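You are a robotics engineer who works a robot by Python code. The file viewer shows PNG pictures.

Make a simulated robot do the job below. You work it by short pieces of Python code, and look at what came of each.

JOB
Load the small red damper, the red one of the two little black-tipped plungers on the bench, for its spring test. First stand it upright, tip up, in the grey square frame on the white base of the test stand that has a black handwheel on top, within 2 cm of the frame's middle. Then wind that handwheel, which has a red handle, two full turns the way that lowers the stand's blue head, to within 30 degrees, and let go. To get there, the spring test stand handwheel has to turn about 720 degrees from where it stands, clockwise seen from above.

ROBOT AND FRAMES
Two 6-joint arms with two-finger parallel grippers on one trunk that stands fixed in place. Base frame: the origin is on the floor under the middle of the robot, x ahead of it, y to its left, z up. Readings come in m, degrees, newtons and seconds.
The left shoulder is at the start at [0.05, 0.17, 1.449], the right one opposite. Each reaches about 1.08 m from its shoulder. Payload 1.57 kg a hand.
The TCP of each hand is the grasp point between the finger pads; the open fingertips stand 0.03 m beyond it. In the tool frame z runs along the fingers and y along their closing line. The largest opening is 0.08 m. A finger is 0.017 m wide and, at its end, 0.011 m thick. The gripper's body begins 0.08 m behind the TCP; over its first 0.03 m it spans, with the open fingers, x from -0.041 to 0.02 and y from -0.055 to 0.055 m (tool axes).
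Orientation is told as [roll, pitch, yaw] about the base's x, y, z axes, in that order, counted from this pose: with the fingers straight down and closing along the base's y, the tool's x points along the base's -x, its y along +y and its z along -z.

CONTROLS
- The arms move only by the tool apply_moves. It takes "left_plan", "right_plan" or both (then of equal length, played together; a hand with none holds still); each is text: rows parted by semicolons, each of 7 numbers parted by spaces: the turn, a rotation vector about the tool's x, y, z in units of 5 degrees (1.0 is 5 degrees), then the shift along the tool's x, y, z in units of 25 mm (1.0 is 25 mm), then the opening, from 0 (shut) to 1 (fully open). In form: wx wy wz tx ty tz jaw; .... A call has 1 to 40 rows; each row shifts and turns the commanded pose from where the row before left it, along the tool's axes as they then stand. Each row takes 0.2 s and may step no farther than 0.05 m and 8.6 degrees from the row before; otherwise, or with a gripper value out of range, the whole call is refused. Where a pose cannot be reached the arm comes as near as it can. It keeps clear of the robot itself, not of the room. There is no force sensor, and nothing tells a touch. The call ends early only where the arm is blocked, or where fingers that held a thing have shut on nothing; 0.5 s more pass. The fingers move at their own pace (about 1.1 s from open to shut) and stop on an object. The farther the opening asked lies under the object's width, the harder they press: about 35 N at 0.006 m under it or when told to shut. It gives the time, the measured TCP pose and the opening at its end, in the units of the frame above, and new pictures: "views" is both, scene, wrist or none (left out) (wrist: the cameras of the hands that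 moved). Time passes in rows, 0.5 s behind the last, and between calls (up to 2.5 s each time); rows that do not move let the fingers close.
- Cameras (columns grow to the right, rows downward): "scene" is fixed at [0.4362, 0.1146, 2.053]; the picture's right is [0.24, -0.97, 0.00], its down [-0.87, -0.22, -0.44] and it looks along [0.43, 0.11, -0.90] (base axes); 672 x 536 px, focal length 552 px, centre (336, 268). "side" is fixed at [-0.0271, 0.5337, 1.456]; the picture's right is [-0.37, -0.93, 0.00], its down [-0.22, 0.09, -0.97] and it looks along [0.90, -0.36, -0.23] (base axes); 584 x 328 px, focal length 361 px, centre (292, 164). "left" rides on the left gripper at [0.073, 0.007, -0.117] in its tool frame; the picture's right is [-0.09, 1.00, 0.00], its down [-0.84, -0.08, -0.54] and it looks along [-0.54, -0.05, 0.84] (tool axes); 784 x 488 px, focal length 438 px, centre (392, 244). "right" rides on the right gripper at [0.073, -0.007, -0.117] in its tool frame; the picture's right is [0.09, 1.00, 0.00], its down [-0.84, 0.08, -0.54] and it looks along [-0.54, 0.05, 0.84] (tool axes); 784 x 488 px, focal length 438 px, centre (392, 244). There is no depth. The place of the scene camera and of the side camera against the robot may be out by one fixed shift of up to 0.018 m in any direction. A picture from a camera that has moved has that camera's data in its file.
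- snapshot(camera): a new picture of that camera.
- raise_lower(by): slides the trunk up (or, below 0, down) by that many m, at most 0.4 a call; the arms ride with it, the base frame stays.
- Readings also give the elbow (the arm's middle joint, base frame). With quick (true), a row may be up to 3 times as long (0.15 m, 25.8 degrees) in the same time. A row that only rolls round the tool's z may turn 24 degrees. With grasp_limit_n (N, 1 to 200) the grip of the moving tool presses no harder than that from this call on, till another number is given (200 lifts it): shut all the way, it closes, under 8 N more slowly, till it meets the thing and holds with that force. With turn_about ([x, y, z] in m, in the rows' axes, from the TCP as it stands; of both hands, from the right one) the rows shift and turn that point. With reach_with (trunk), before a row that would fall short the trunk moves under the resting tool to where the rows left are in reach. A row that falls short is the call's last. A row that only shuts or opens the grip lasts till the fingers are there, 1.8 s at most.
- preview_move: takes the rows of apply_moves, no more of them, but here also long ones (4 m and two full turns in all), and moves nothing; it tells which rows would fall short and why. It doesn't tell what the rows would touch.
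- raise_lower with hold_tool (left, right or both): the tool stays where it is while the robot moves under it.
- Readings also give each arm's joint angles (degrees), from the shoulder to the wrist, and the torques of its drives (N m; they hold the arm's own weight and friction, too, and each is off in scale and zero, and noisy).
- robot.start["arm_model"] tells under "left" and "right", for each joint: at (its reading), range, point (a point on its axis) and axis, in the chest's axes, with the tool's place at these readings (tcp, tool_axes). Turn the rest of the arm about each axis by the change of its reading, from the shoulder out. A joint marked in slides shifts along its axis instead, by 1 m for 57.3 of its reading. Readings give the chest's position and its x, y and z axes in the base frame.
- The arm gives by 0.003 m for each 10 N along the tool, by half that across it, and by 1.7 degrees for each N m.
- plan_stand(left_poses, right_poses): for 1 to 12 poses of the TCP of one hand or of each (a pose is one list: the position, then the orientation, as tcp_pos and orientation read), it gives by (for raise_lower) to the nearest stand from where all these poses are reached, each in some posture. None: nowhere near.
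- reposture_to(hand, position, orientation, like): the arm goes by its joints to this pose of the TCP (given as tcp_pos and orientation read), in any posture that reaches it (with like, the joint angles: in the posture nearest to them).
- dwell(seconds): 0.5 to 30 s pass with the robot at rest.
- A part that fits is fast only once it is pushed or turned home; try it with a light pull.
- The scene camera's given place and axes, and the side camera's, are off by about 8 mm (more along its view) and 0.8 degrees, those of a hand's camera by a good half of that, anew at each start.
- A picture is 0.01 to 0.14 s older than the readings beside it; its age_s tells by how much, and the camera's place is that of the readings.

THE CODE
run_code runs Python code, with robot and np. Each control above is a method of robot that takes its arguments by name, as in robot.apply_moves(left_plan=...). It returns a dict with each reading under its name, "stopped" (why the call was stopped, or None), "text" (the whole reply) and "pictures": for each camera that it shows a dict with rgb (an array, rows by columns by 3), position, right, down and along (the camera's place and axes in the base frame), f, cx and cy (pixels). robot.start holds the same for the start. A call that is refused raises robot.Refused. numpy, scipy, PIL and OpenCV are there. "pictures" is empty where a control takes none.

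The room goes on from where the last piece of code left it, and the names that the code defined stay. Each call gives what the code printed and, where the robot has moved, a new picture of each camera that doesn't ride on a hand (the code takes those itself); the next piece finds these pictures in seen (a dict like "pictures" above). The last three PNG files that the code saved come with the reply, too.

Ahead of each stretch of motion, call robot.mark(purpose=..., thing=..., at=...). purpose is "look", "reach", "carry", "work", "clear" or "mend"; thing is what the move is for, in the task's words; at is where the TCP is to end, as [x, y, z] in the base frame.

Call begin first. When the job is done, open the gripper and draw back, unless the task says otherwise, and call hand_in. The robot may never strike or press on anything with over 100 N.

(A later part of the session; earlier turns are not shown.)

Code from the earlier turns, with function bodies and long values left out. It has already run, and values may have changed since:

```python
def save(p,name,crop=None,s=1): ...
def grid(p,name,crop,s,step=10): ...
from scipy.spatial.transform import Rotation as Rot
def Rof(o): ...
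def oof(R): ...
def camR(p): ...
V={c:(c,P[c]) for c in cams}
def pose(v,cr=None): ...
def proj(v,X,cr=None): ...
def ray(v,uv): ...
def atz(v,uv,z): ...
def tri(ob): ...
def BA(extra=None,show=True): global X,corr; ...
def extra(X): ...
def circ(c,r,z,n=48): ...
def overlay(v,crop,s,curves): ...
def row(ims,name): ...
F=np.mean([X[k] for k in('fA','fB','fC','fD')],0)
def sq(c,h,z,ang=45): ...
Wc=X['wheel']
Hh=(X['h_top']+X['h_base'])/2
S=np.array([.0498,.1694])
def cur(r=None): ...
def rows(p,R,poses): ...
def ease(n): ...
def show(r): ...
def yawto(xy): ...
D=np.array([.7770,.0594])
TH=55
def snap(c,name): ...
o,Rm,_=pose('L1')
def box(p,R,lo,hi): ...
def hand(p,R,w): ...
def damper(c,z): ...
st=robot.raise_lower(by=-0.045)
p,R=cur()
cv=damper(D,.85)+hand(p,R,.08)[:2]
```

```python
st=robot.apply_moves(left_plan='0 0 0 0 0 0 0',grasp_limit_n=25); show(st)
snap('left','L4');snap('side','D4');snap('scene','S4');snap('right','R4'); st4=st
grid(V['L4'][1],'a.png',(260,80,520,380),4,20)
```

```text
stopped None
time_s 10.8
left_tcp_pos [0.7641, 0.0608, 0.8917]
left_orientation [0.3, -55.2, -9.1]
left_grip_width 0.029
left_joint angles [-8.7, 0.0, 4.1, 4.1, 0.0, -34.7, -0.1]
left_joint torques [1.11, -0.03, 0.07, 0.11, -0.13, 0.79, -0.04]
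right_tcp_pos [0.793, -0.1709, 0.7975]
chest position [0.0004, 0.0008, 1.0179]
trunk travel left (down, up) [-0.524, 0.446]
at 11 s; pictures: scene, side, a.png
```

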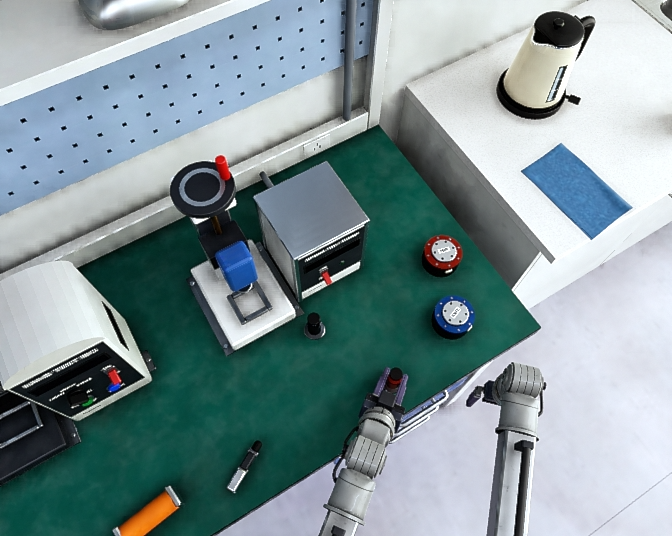

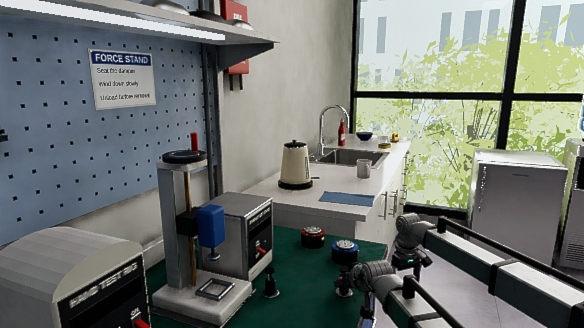

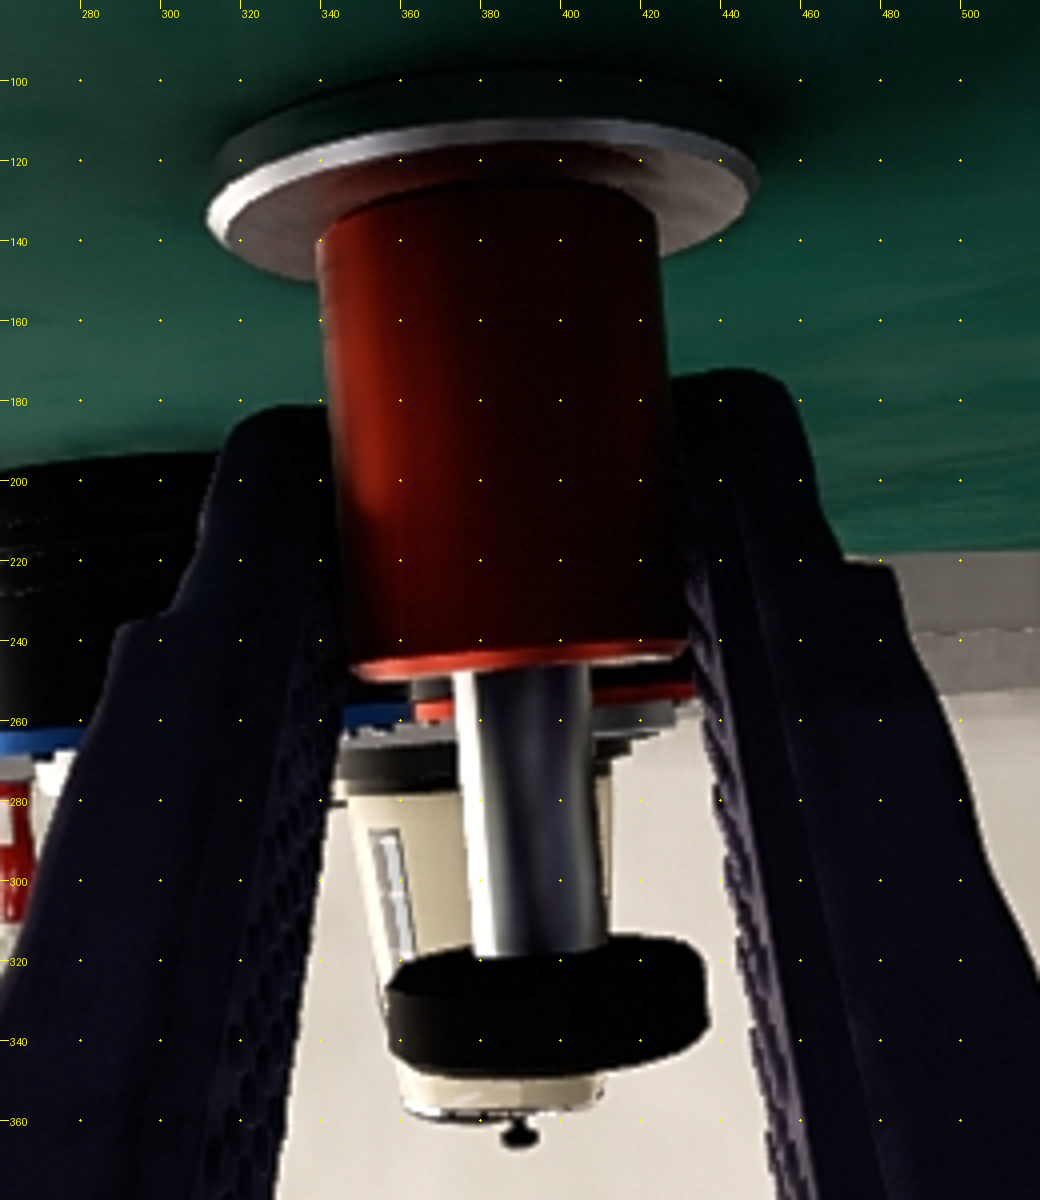

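```python
p,R=cur(); 
yf=yawto(F); Rf=Rof([0,-TH,yf])
rel=np.array([.0128,0])   # damper axis ahead of the TCP (radial)
rF=np.linalg.norm(F[:2]-S)
def pol(r,y,z): return np.r_[S+r*np.array([np.cos(np.radians(y)),np.sin(np.radians(y))]),z]
pf=pol(rF-rel[0],yf,.932)
robot.mark(purpose='carry',thing='small red damper',at=pf.tolist())
st=robot.raise_lower(by=0.057); show(st)
p,R=cur(); r0=np.linalg.norm(p[:2]-S); y0=yawto(p)
poses=[]
for u in ease(12):
    y=y0+(yf-y0)*u; r=r0+(.752-r0)*max(0,(u-.6)/.4)**2
    poses.append((pol(r,y,p[2]),Rot.from_euler('z',y-y0,degrees=True).as_matrix()@R,0))
plan=rows(p,R,poses); t=robot.preview_move(left_plan=plan)['text'];print(t,r0,rF,poses[-1][0])
if t.startswith('every') and st['left_grip_width']>.025 and p[2]>.945:
    st=robot.apply_moves(left_plan=plan); show(st)
snap('left','L5');snap('side','D5');snap('scene','S5'); st5=st
grid(V['L5'][1],'a.png',(0,0,784,488),2,40)
```

```text
stopped None
time_s 12.1
left_tcp_pos [0.7653, 0.0614, 0.9505]
left_orientation [0.3, -55.2, -9.1]
left_grip_width 0.0288
left_joint angles [-8.7, 0.0, 4.0, 4.0, 0.0, -34.7, -0.2]
left_joint torques [-0.04, -0.02, -0.15, -0.01, -0.01, 1.21, 0.01]
right_tcp_pos [0.7938, -0.17, 0.8544]
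chest position [-0.0001, -0.0006, 1.0762]
trunk travel left (down, up) [-0.581, 0.389]
every row is in reach 0.7236050372958994 0.8497736175459891 [0.7714 0.3811 0.9505]
stopped None
time_s 15.0
left_tcp_pos [0.7683, 0.3828, 0.9488]
left_orientation [0.1, -55.0, 16.4]
left_grip_width 0.0288
left_joint angles [16.5, 0.0, 4.8, 4.8, 0.0, -35.0, 0.0]
left_joint torques [0.55, 0.0, 0.29, 0.28, 0.06, 1.23, -0.03]
right_tcp_pos [0.7934, -0.1699, 0.8546]
chest position [-0.0002, -0.0002, 1.0762]
trunk travel left (down, up) [-0.581, 0.389]
at 15 s; pictures: scene, side, a.png
```

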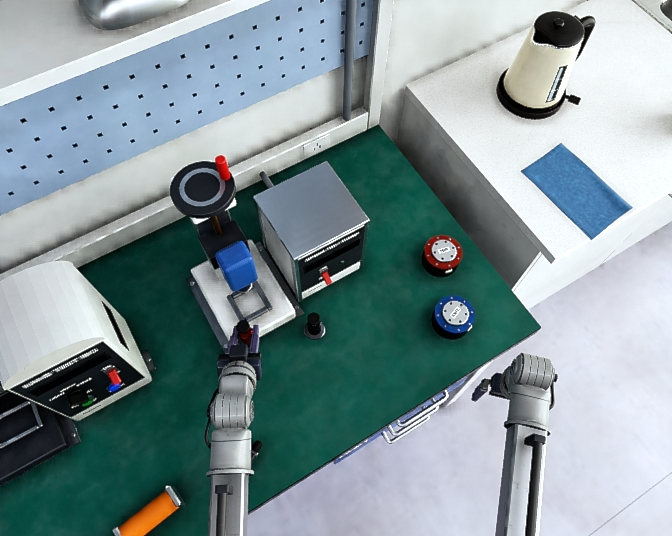

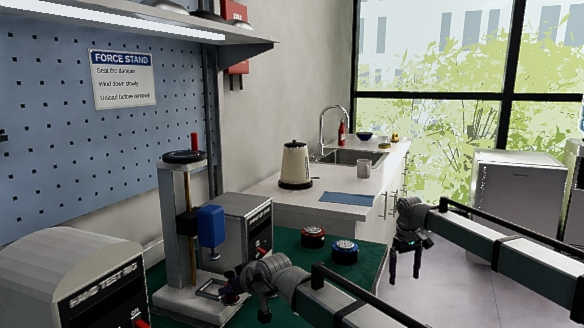

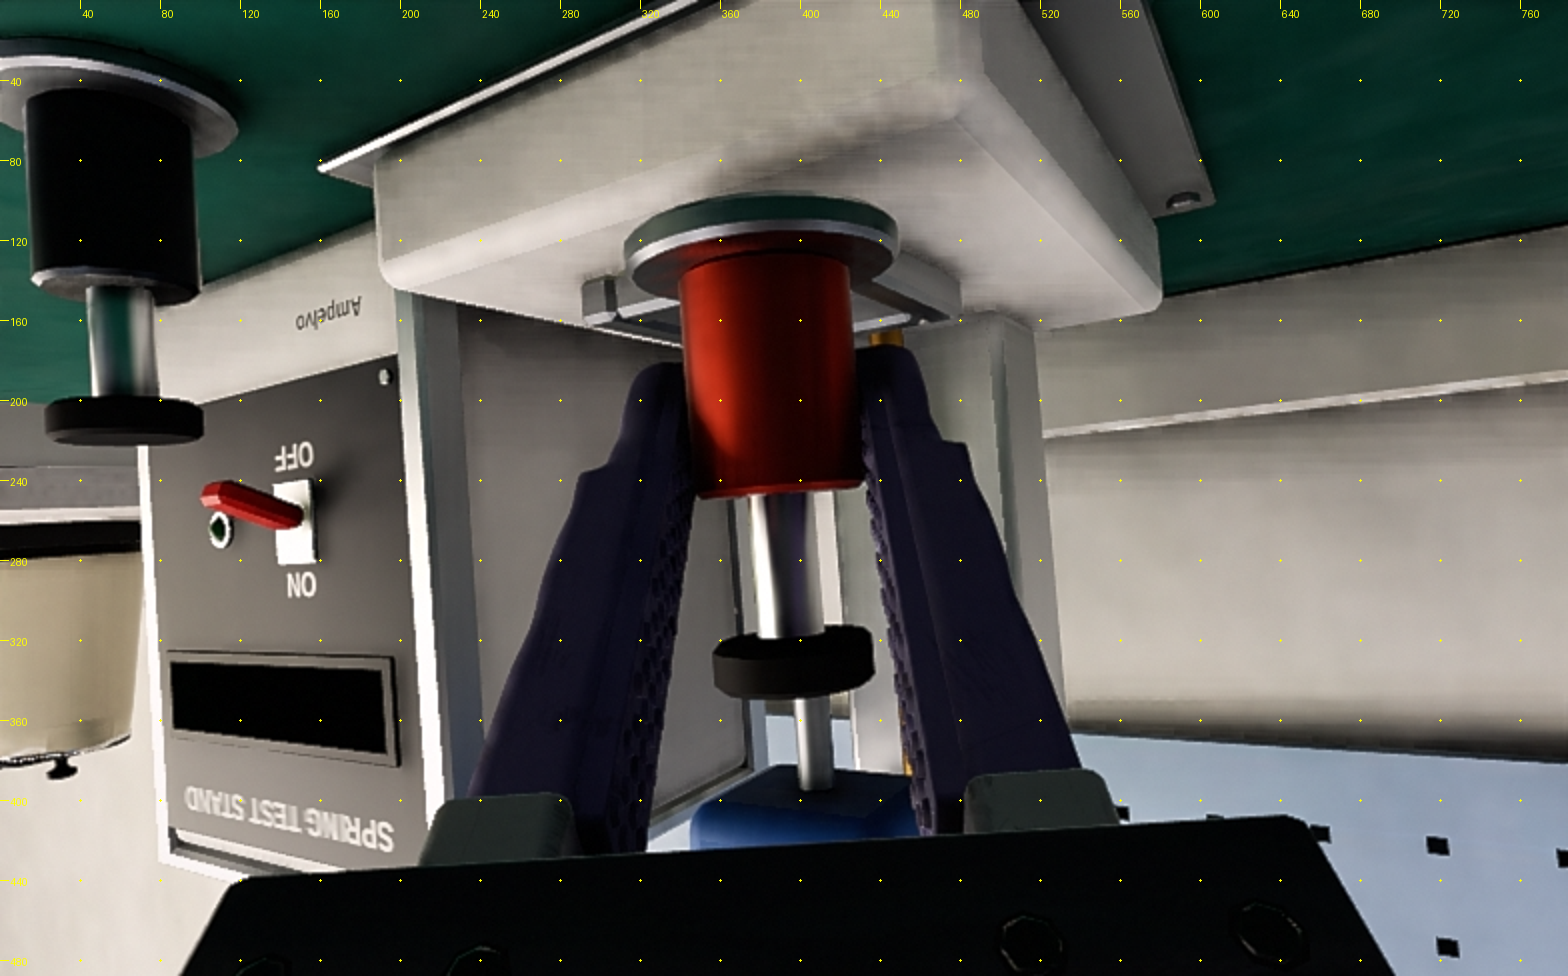

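```python
def atxy(v,uv,xy):
    o,d=ray(v,uv); t=(np.array(xy[:2])-o[:2])@d[:2]/(d[:2]@d[:2]); return o+t*d
p,R=cur(); e=np.array([np.cos(np.radians(yf)),np.sin(np.radians(yf))])
dc=p[:2]+.0128*e
print('damper est',dc,'bottom',atxy('L5',(379,96.5),dc-.024*e),'top',atxy('L5',(397,348.5),dc-.0125*e))
print('scene',atz('S5',(242.7,326),.985))
print('C',atxy('L5',(291,140.5),X['fC']),atxy('L5',(293,163),X['fC']),X['fC'])
print('A',atxy('L5',(480,137),X['fA']),atxy('L5',(481,157.5),X['fA']),X['fA'])
print('rod',atxy('L5',(406.5,360),F),atxy('L5',(408.5,394),F))
print('blk top',atxy('L5',(62,221),X['blk_top']))
cv=damper(dc,.907)+[sq(F,.038,.901),sq(F,.038,.891),circ(F,.016,.996),circ(F,.016,.990)]
row([overlay('D5',(185,235,265,315),10,cv),overlay('S5',(210,270,290,350),10,cv)],'b.png')
overlay('L5',(270,80,510,420),3.5,cv).save('a.png')
snap('right','R5');save(V['R5'][1],'c.png')
```

```text
damper est [0.7806 0.3864] bottom [0.7569 0.3822 0.9105] top [0.7682 0.3845 0.9863]
scene [0.7808 0.3849 0.985 ]
C [0.8645 0.3594 0.8928] [0.8645 0.3596 0.9047] [0.8647 0.3547 0.9009]
A [0.8635 0.4657 0.8923] [0.8637 0.4653 0.9041] [0.8652 0.4622 0.901 ]
rod [0.8643 0.412  1.0132] [0.8644 0.4117 1.0314]
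blk top [0.8535 0.2587 0.9305]
at 15 s; pictures: b.png, a.png, c.png
```

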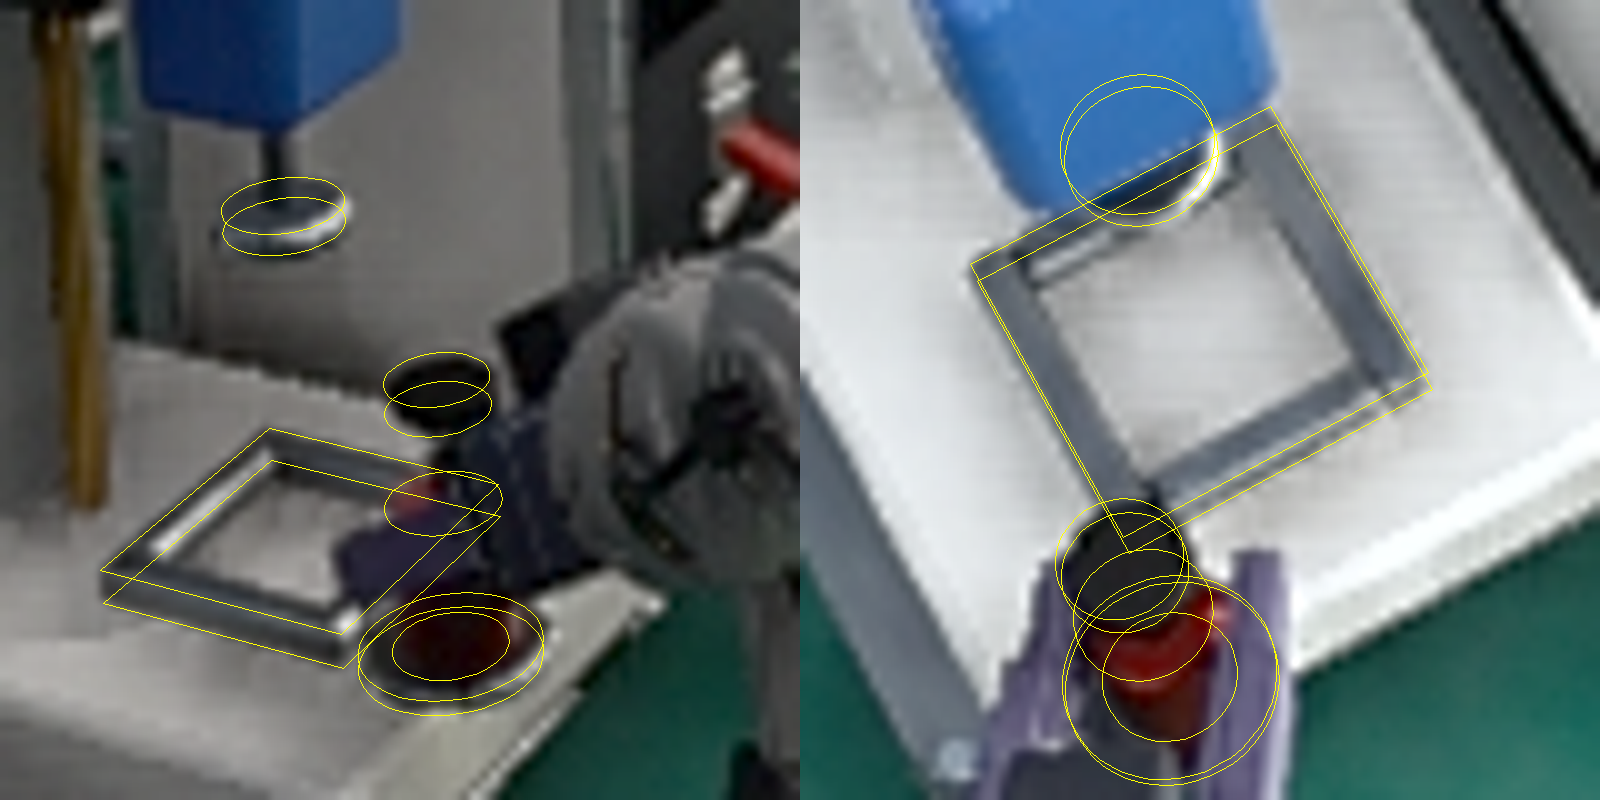

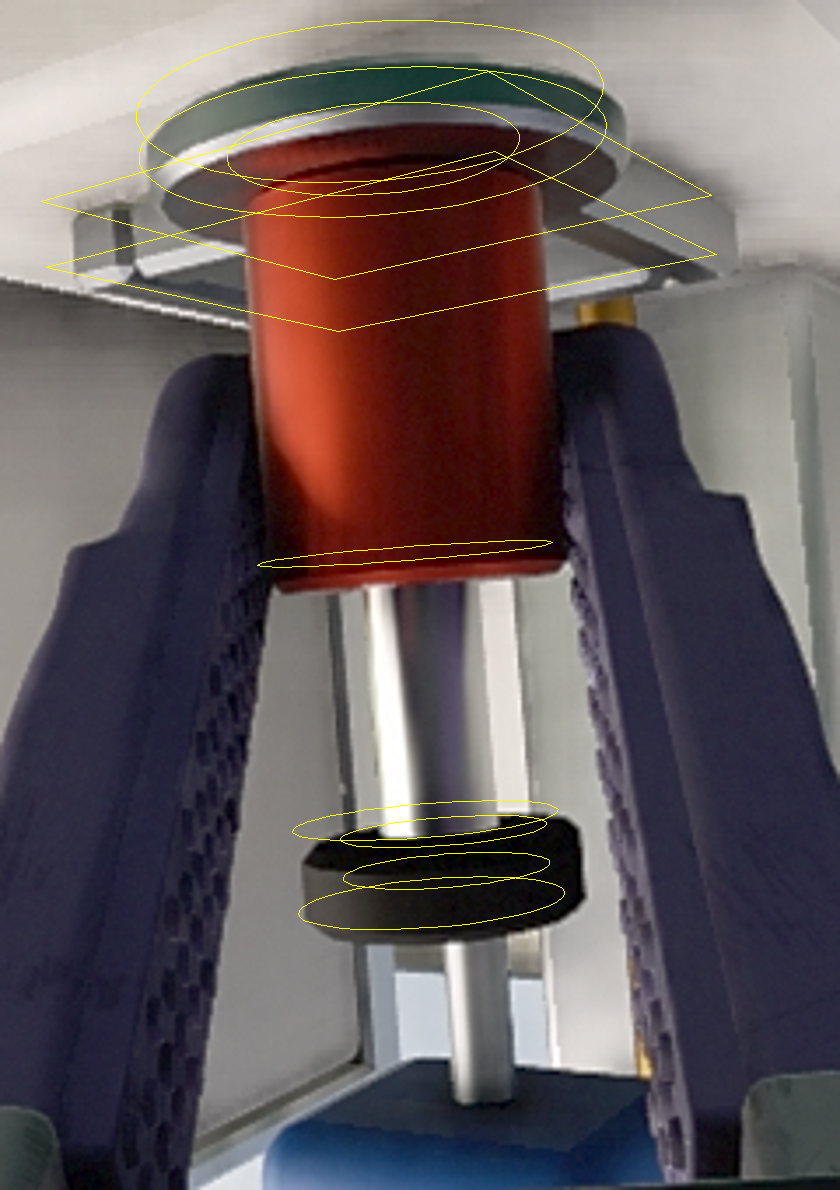

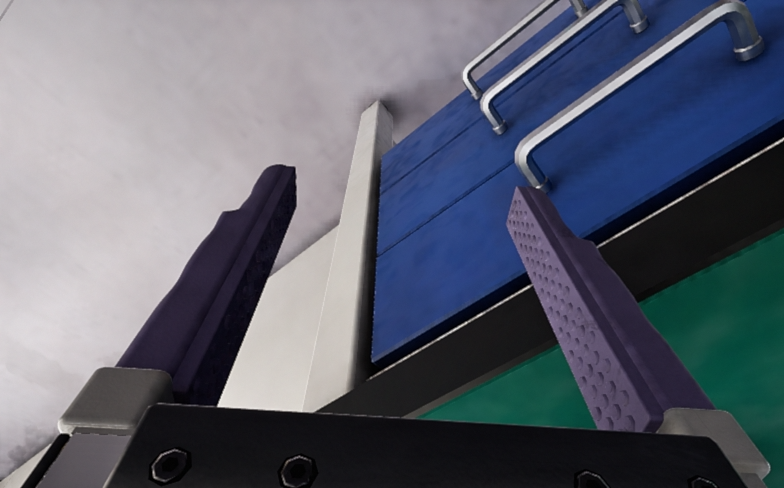

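```python
p,R=cur(); d=np.array([.085,.024,0])
plan=rows(p,R,[(p+d*u,R,0) for u in ease(9)]); t=robot.preview_move(left_plan=plan)['text'];print(t)
if t.startswith('every'):
    st=robot.apply_moves(left_plan=plan); show(st)
snap('left','L6');snap('side','D6');snap('scene','S6'); st6=st
grid(V['L6'][1],'a.png',(190,20,580,440),3,20)
p,R=cur(); dc=p[:2]+.0128*e; print(dc,F)
cv=damper(dc,.907)+[sq(F,.038,.901),sq(F,.028,.901)]
row([overlay('D6',(185,235,265,315),10,cv),overlay('S6',(210,270,290,350),10,cv)],'b.png')
```

```text
every row is in reach
stopped None
time_s 17.4
left_tcp_pos [0.8556, 0.4057, 0.9496]
left_orientation [0.1, -54.9, 16.4]
left_grip_width 0.0288
left_joint angles [16.3, 0.0, 7.4, 7.4, -0.3, -35.0, 0.3]
left_joint torques [0.03, -0.01, -0.21, -0.05, -0.01, 1.14, -0.01]
right_tcp_pos [0.7936, -0.1699, 0.8545]
chest position [-0.0001, -0.0001, 1.0762]
trunk travel left (down, up) [-0.581, 0.389]
[0.8679 0.4093] [0.8652 0.4087 0.901 ]
at 17 s; pictures: scene, side, a.png, b.png
```

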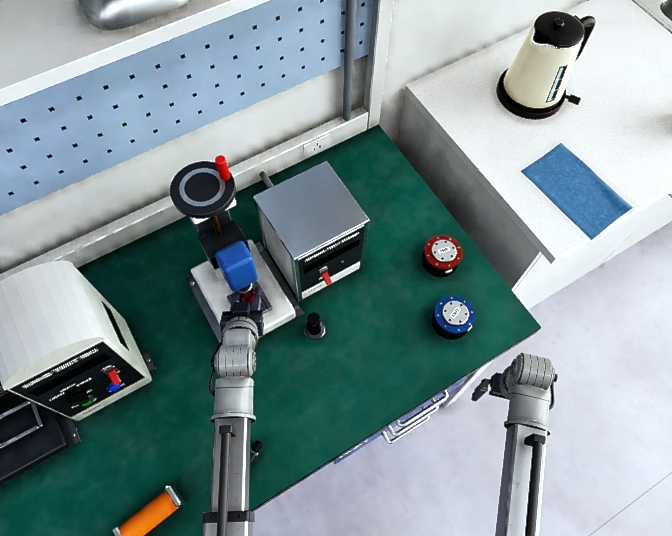

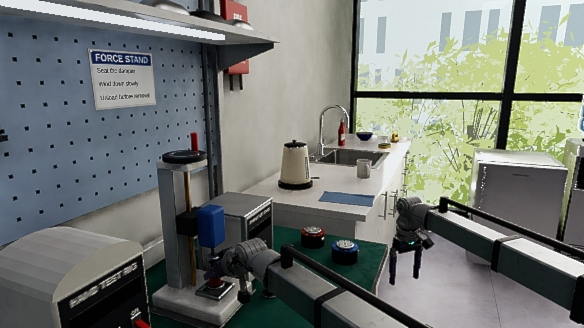

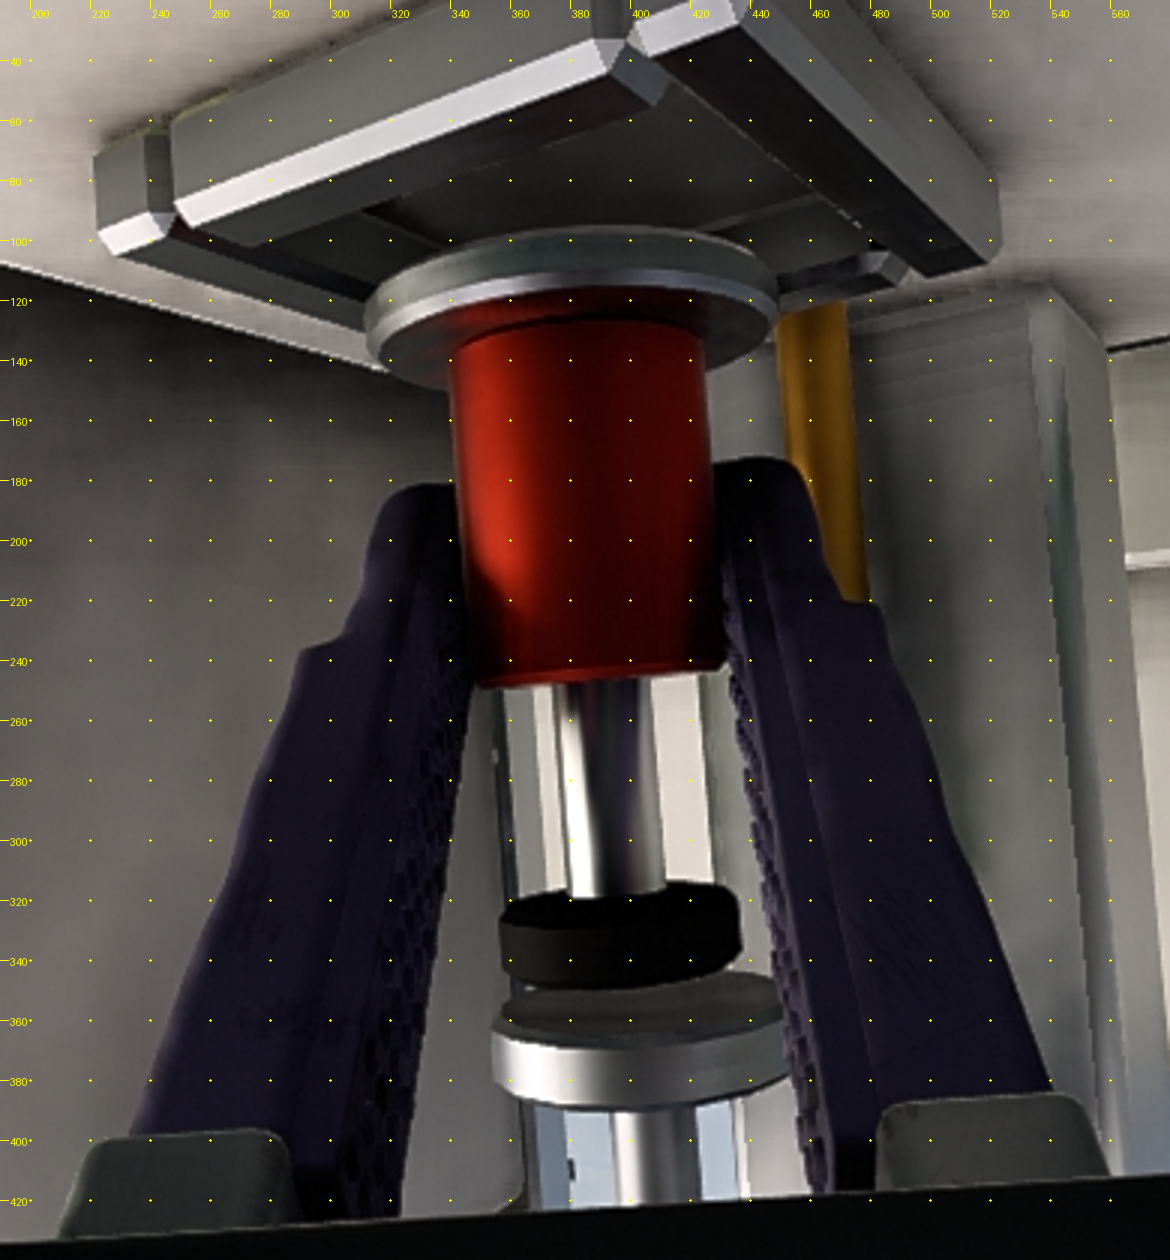

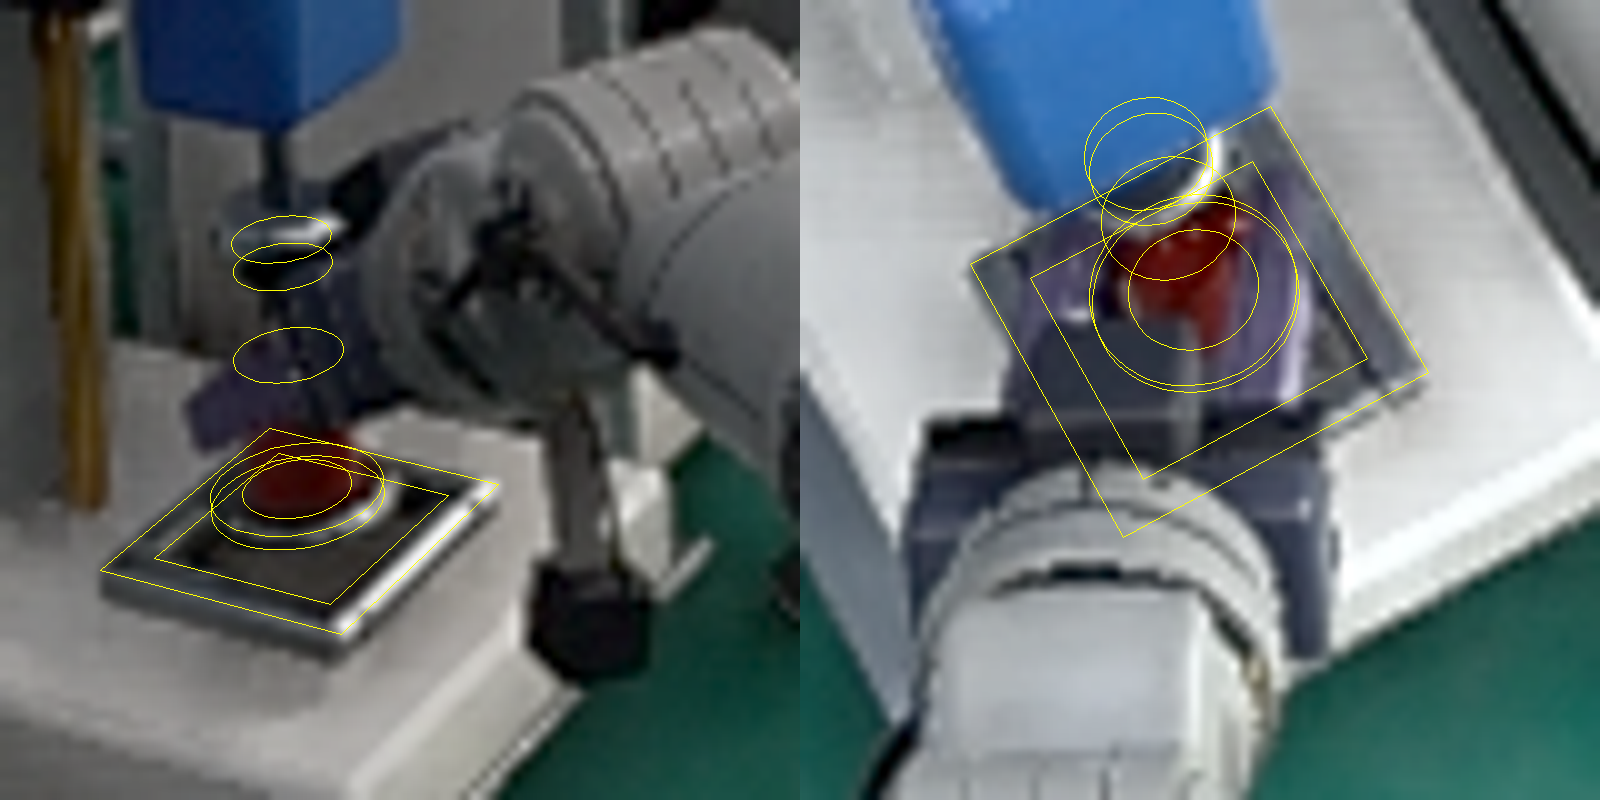

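```python
st=robot.raise_lower(by=-0.017); show(st)
snap('left','L7');snap('side','D7'); st7=st
grid(V['L7'][1],'a.png',(190,20,580,440),3,20)
```

```text
stopped None
time_s 18.2
left_tcp_pos [0.854, 0.4045, 0.9338]
left_orientation [0.2, -55.2, 16.3]
left_grip_width 0.0288
left_joint angles [16.3, 0.0, 7.4, 7.4, -0.3, -34.8, 0.2]
left_joint torques [0.06, 0.0, -0.65, -0.51, 0.0, 0.41, 0.05]
right_tcp_pos [0.7917, -0.1704, 0.8379]
chest position [0.0008, 0.0005, 1.058]
trunk travel left (down, up) [-0.564, 0.406]
at 18 s; pictures: scene, side, a.png
```

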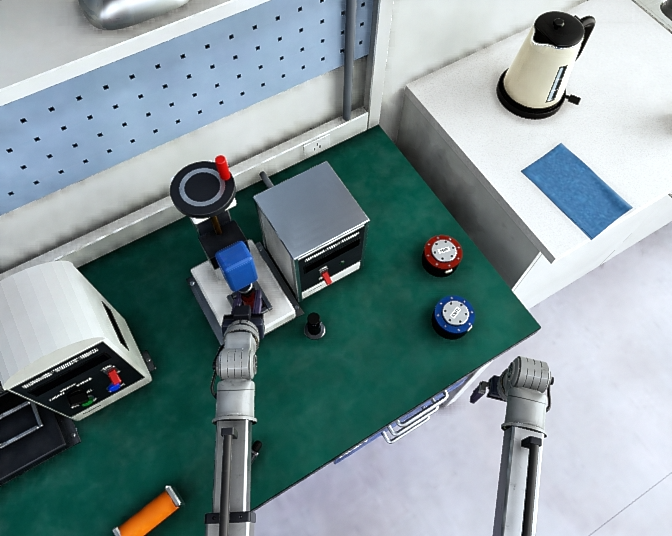

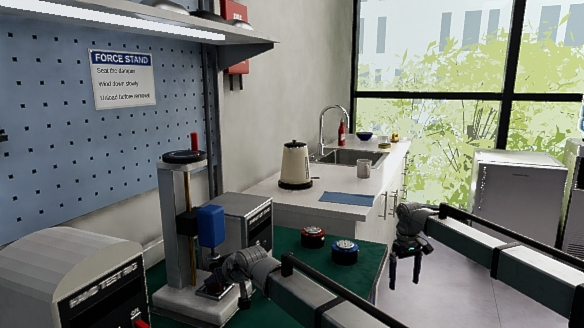

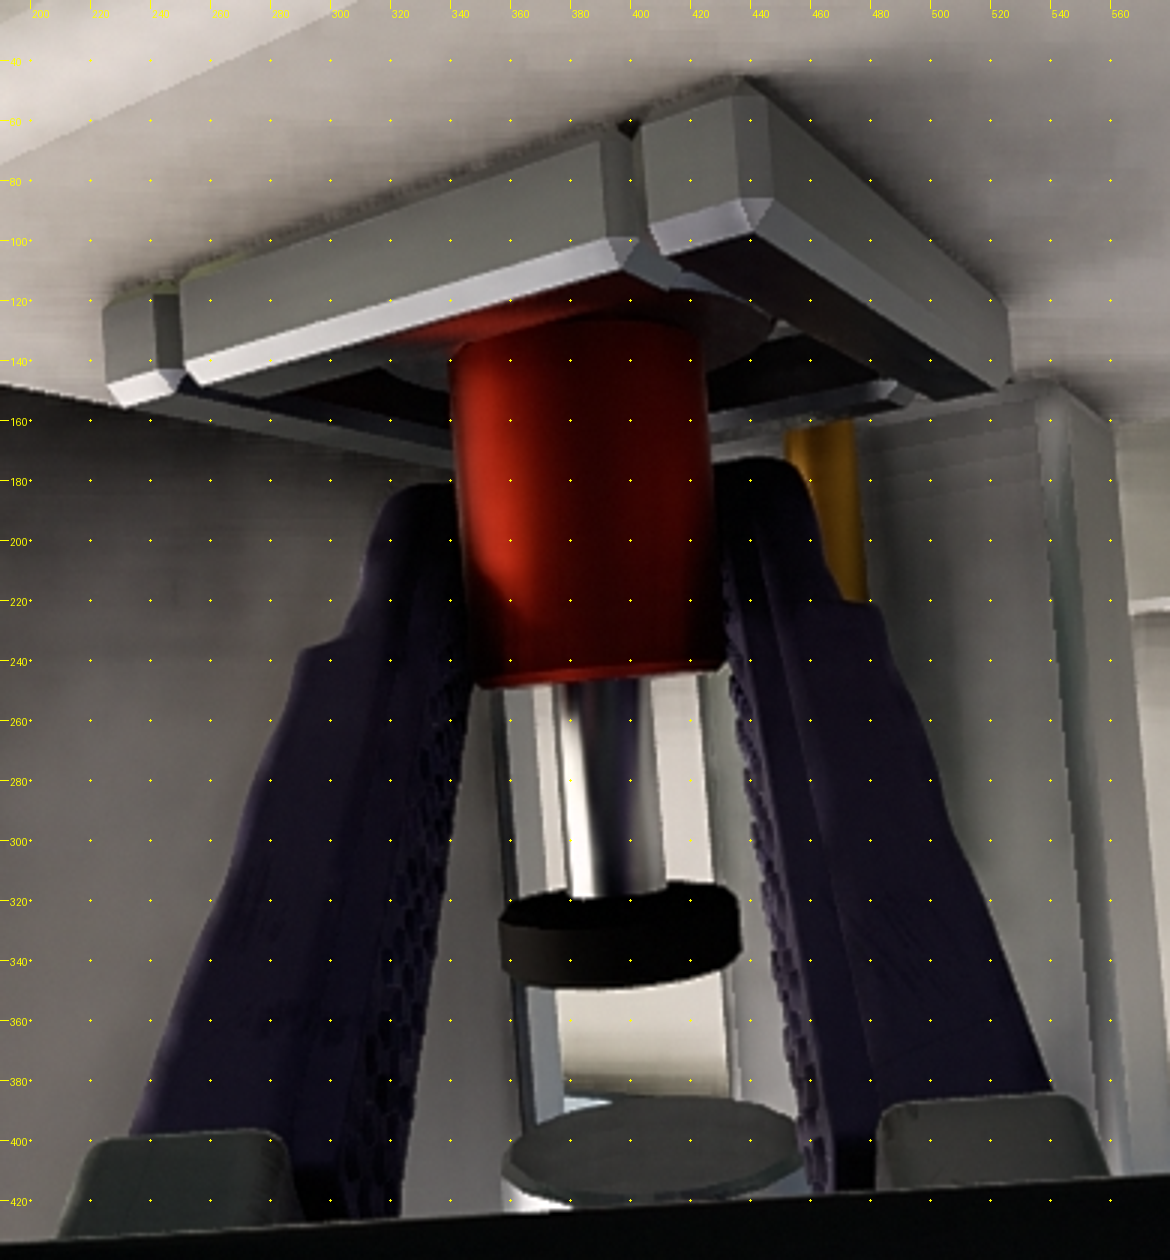

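```python
p,R=cur(); d=np.r_[-.08*e,0]
robot.mark(purpose='clear',thing='small red damper',at=(p+d).tolist())
plan='0 0 0 0 0 0 0.7;'+rows(p,R,[(p+d*u,R,.7) for u in ease(7)]); t=robot.preview_move(left_plan=plan)['text'];print(t)
if t.startswith('every'):
    st=robot.apply_moves(left_plan=plan); show(st)
snap('left','L8');snap('side','D8');snap('scene','S8'); st8=st
grid(V['L8'][1],'a.png',(190,20,580,440),3,20)
cv=damper(F,.892)
row([overlay('D8',(185,235,265,315),10,cv),overlay('S8',(210,270,290,350),10,cv)],'b.png')
```

```text
every row is in reach
stopped None
time_s 21.4
left_tcp_pos [0.776, 0.3815, 0.9316]
left_orientation [0.2, -54.8, 16.4]
left_grip_width 0.0562
left_joint angles [16.2, 0.0, 5.0, 5.0, -0.4, -35.1, 0.3]
left_joint torques [-0.23, -0.02, 0.31, 0.41, -0.01, 0.78, 0.0]
right_tcp_pos [0.7922, -0.1702, 0.8378]
chest position [0.0009, 0.0006, 1.058]
trunk travel left (down, up) [-0.564, 0.406]
at 21 s; pictures: scene, side, a.png, b.png
```

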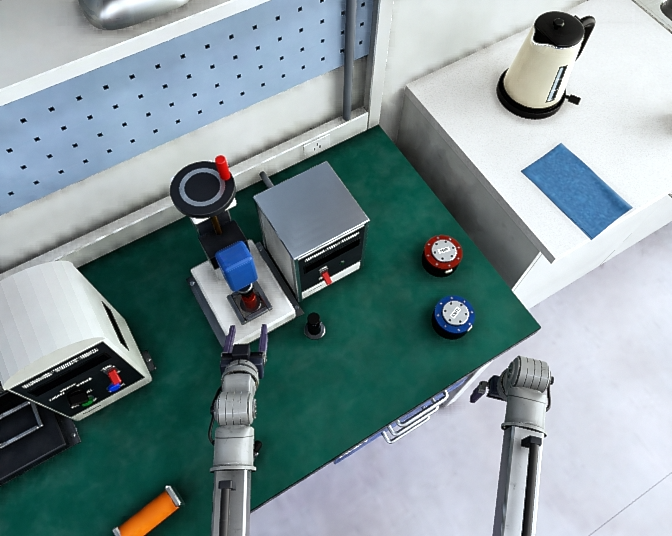

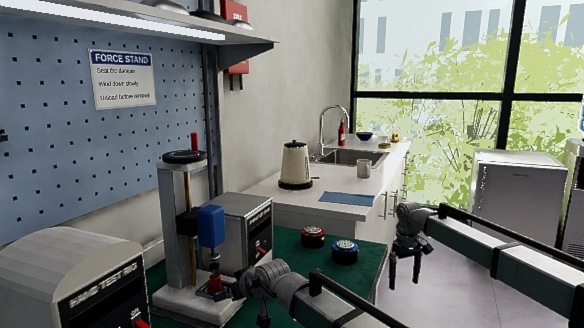

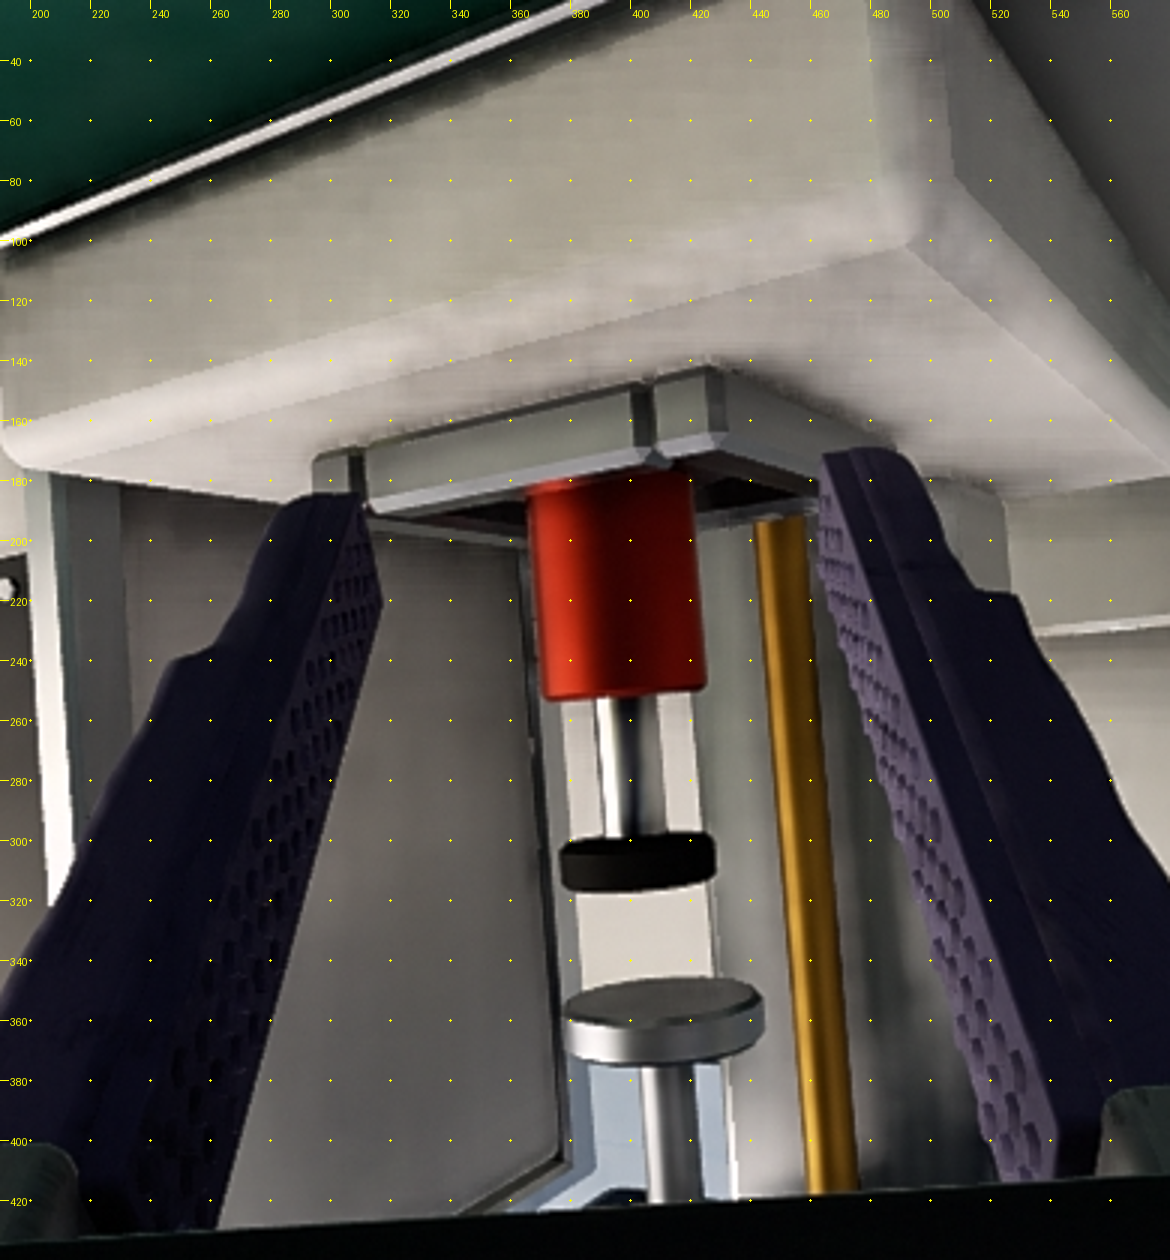

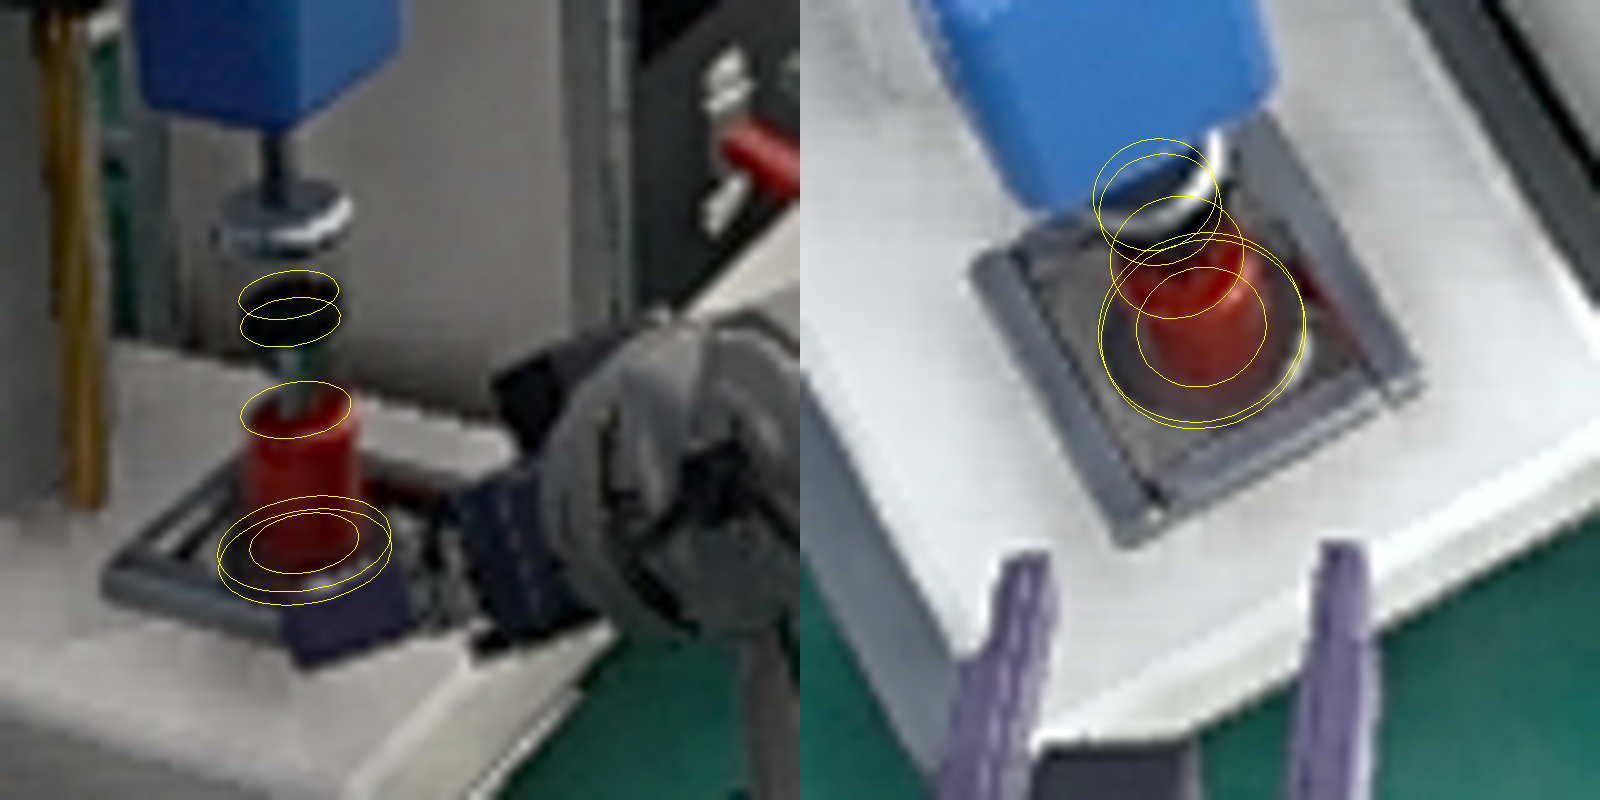

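```python
robot.mark(purpose='reach',thing='red handle of the handwheel',at=[.941,.426,1.301])
st=robot.raise_lower(by=0.368); show(st)
snap('left','L9');snap('side','D9');snap('scene','S9'); st9=st
grid(V['L9'][1],'a.png',(270,150,560,310),5,20)
p,R=cur()
cv=[circ(Wc,.055,1.265),circ(Wc,.055,1.253),circ(Hh,.008,1.265),circ(Hh,.008,1.315)]+hand(p,R,.056)[:2]
row([overlay('D9',(155,100,265,185),8,cv),overlay('S9',(140,140,260,340),5,cv)],'b.png')
overlay('L9',(270,150,560,310),5,cv).save('c.png')
```

```text
stopped None
time_s 26.2
left_tcp_pos [0.7768, 0.3822, 1.3004]
left_orientation [0.2, -54.8, 16.4]
left_grip_width 0.0562
left_joint angles [16.3, 0.0, 5.0, 5.0, -0.3, -35.1, 0.3]
left_joint torques [0.2, -0.02, -0.08, 0.05, 0.01, 0.73, 0.0]
right_tcp_pos [0.7934, -0.1694, 1.2062]
chest position [0.0006, -0.0011, 1.4275]
trunk travel left (down, up) [-0.932, 0.038]
at 26 s; pictures: scene, side, a.png, b.png, c.png
```

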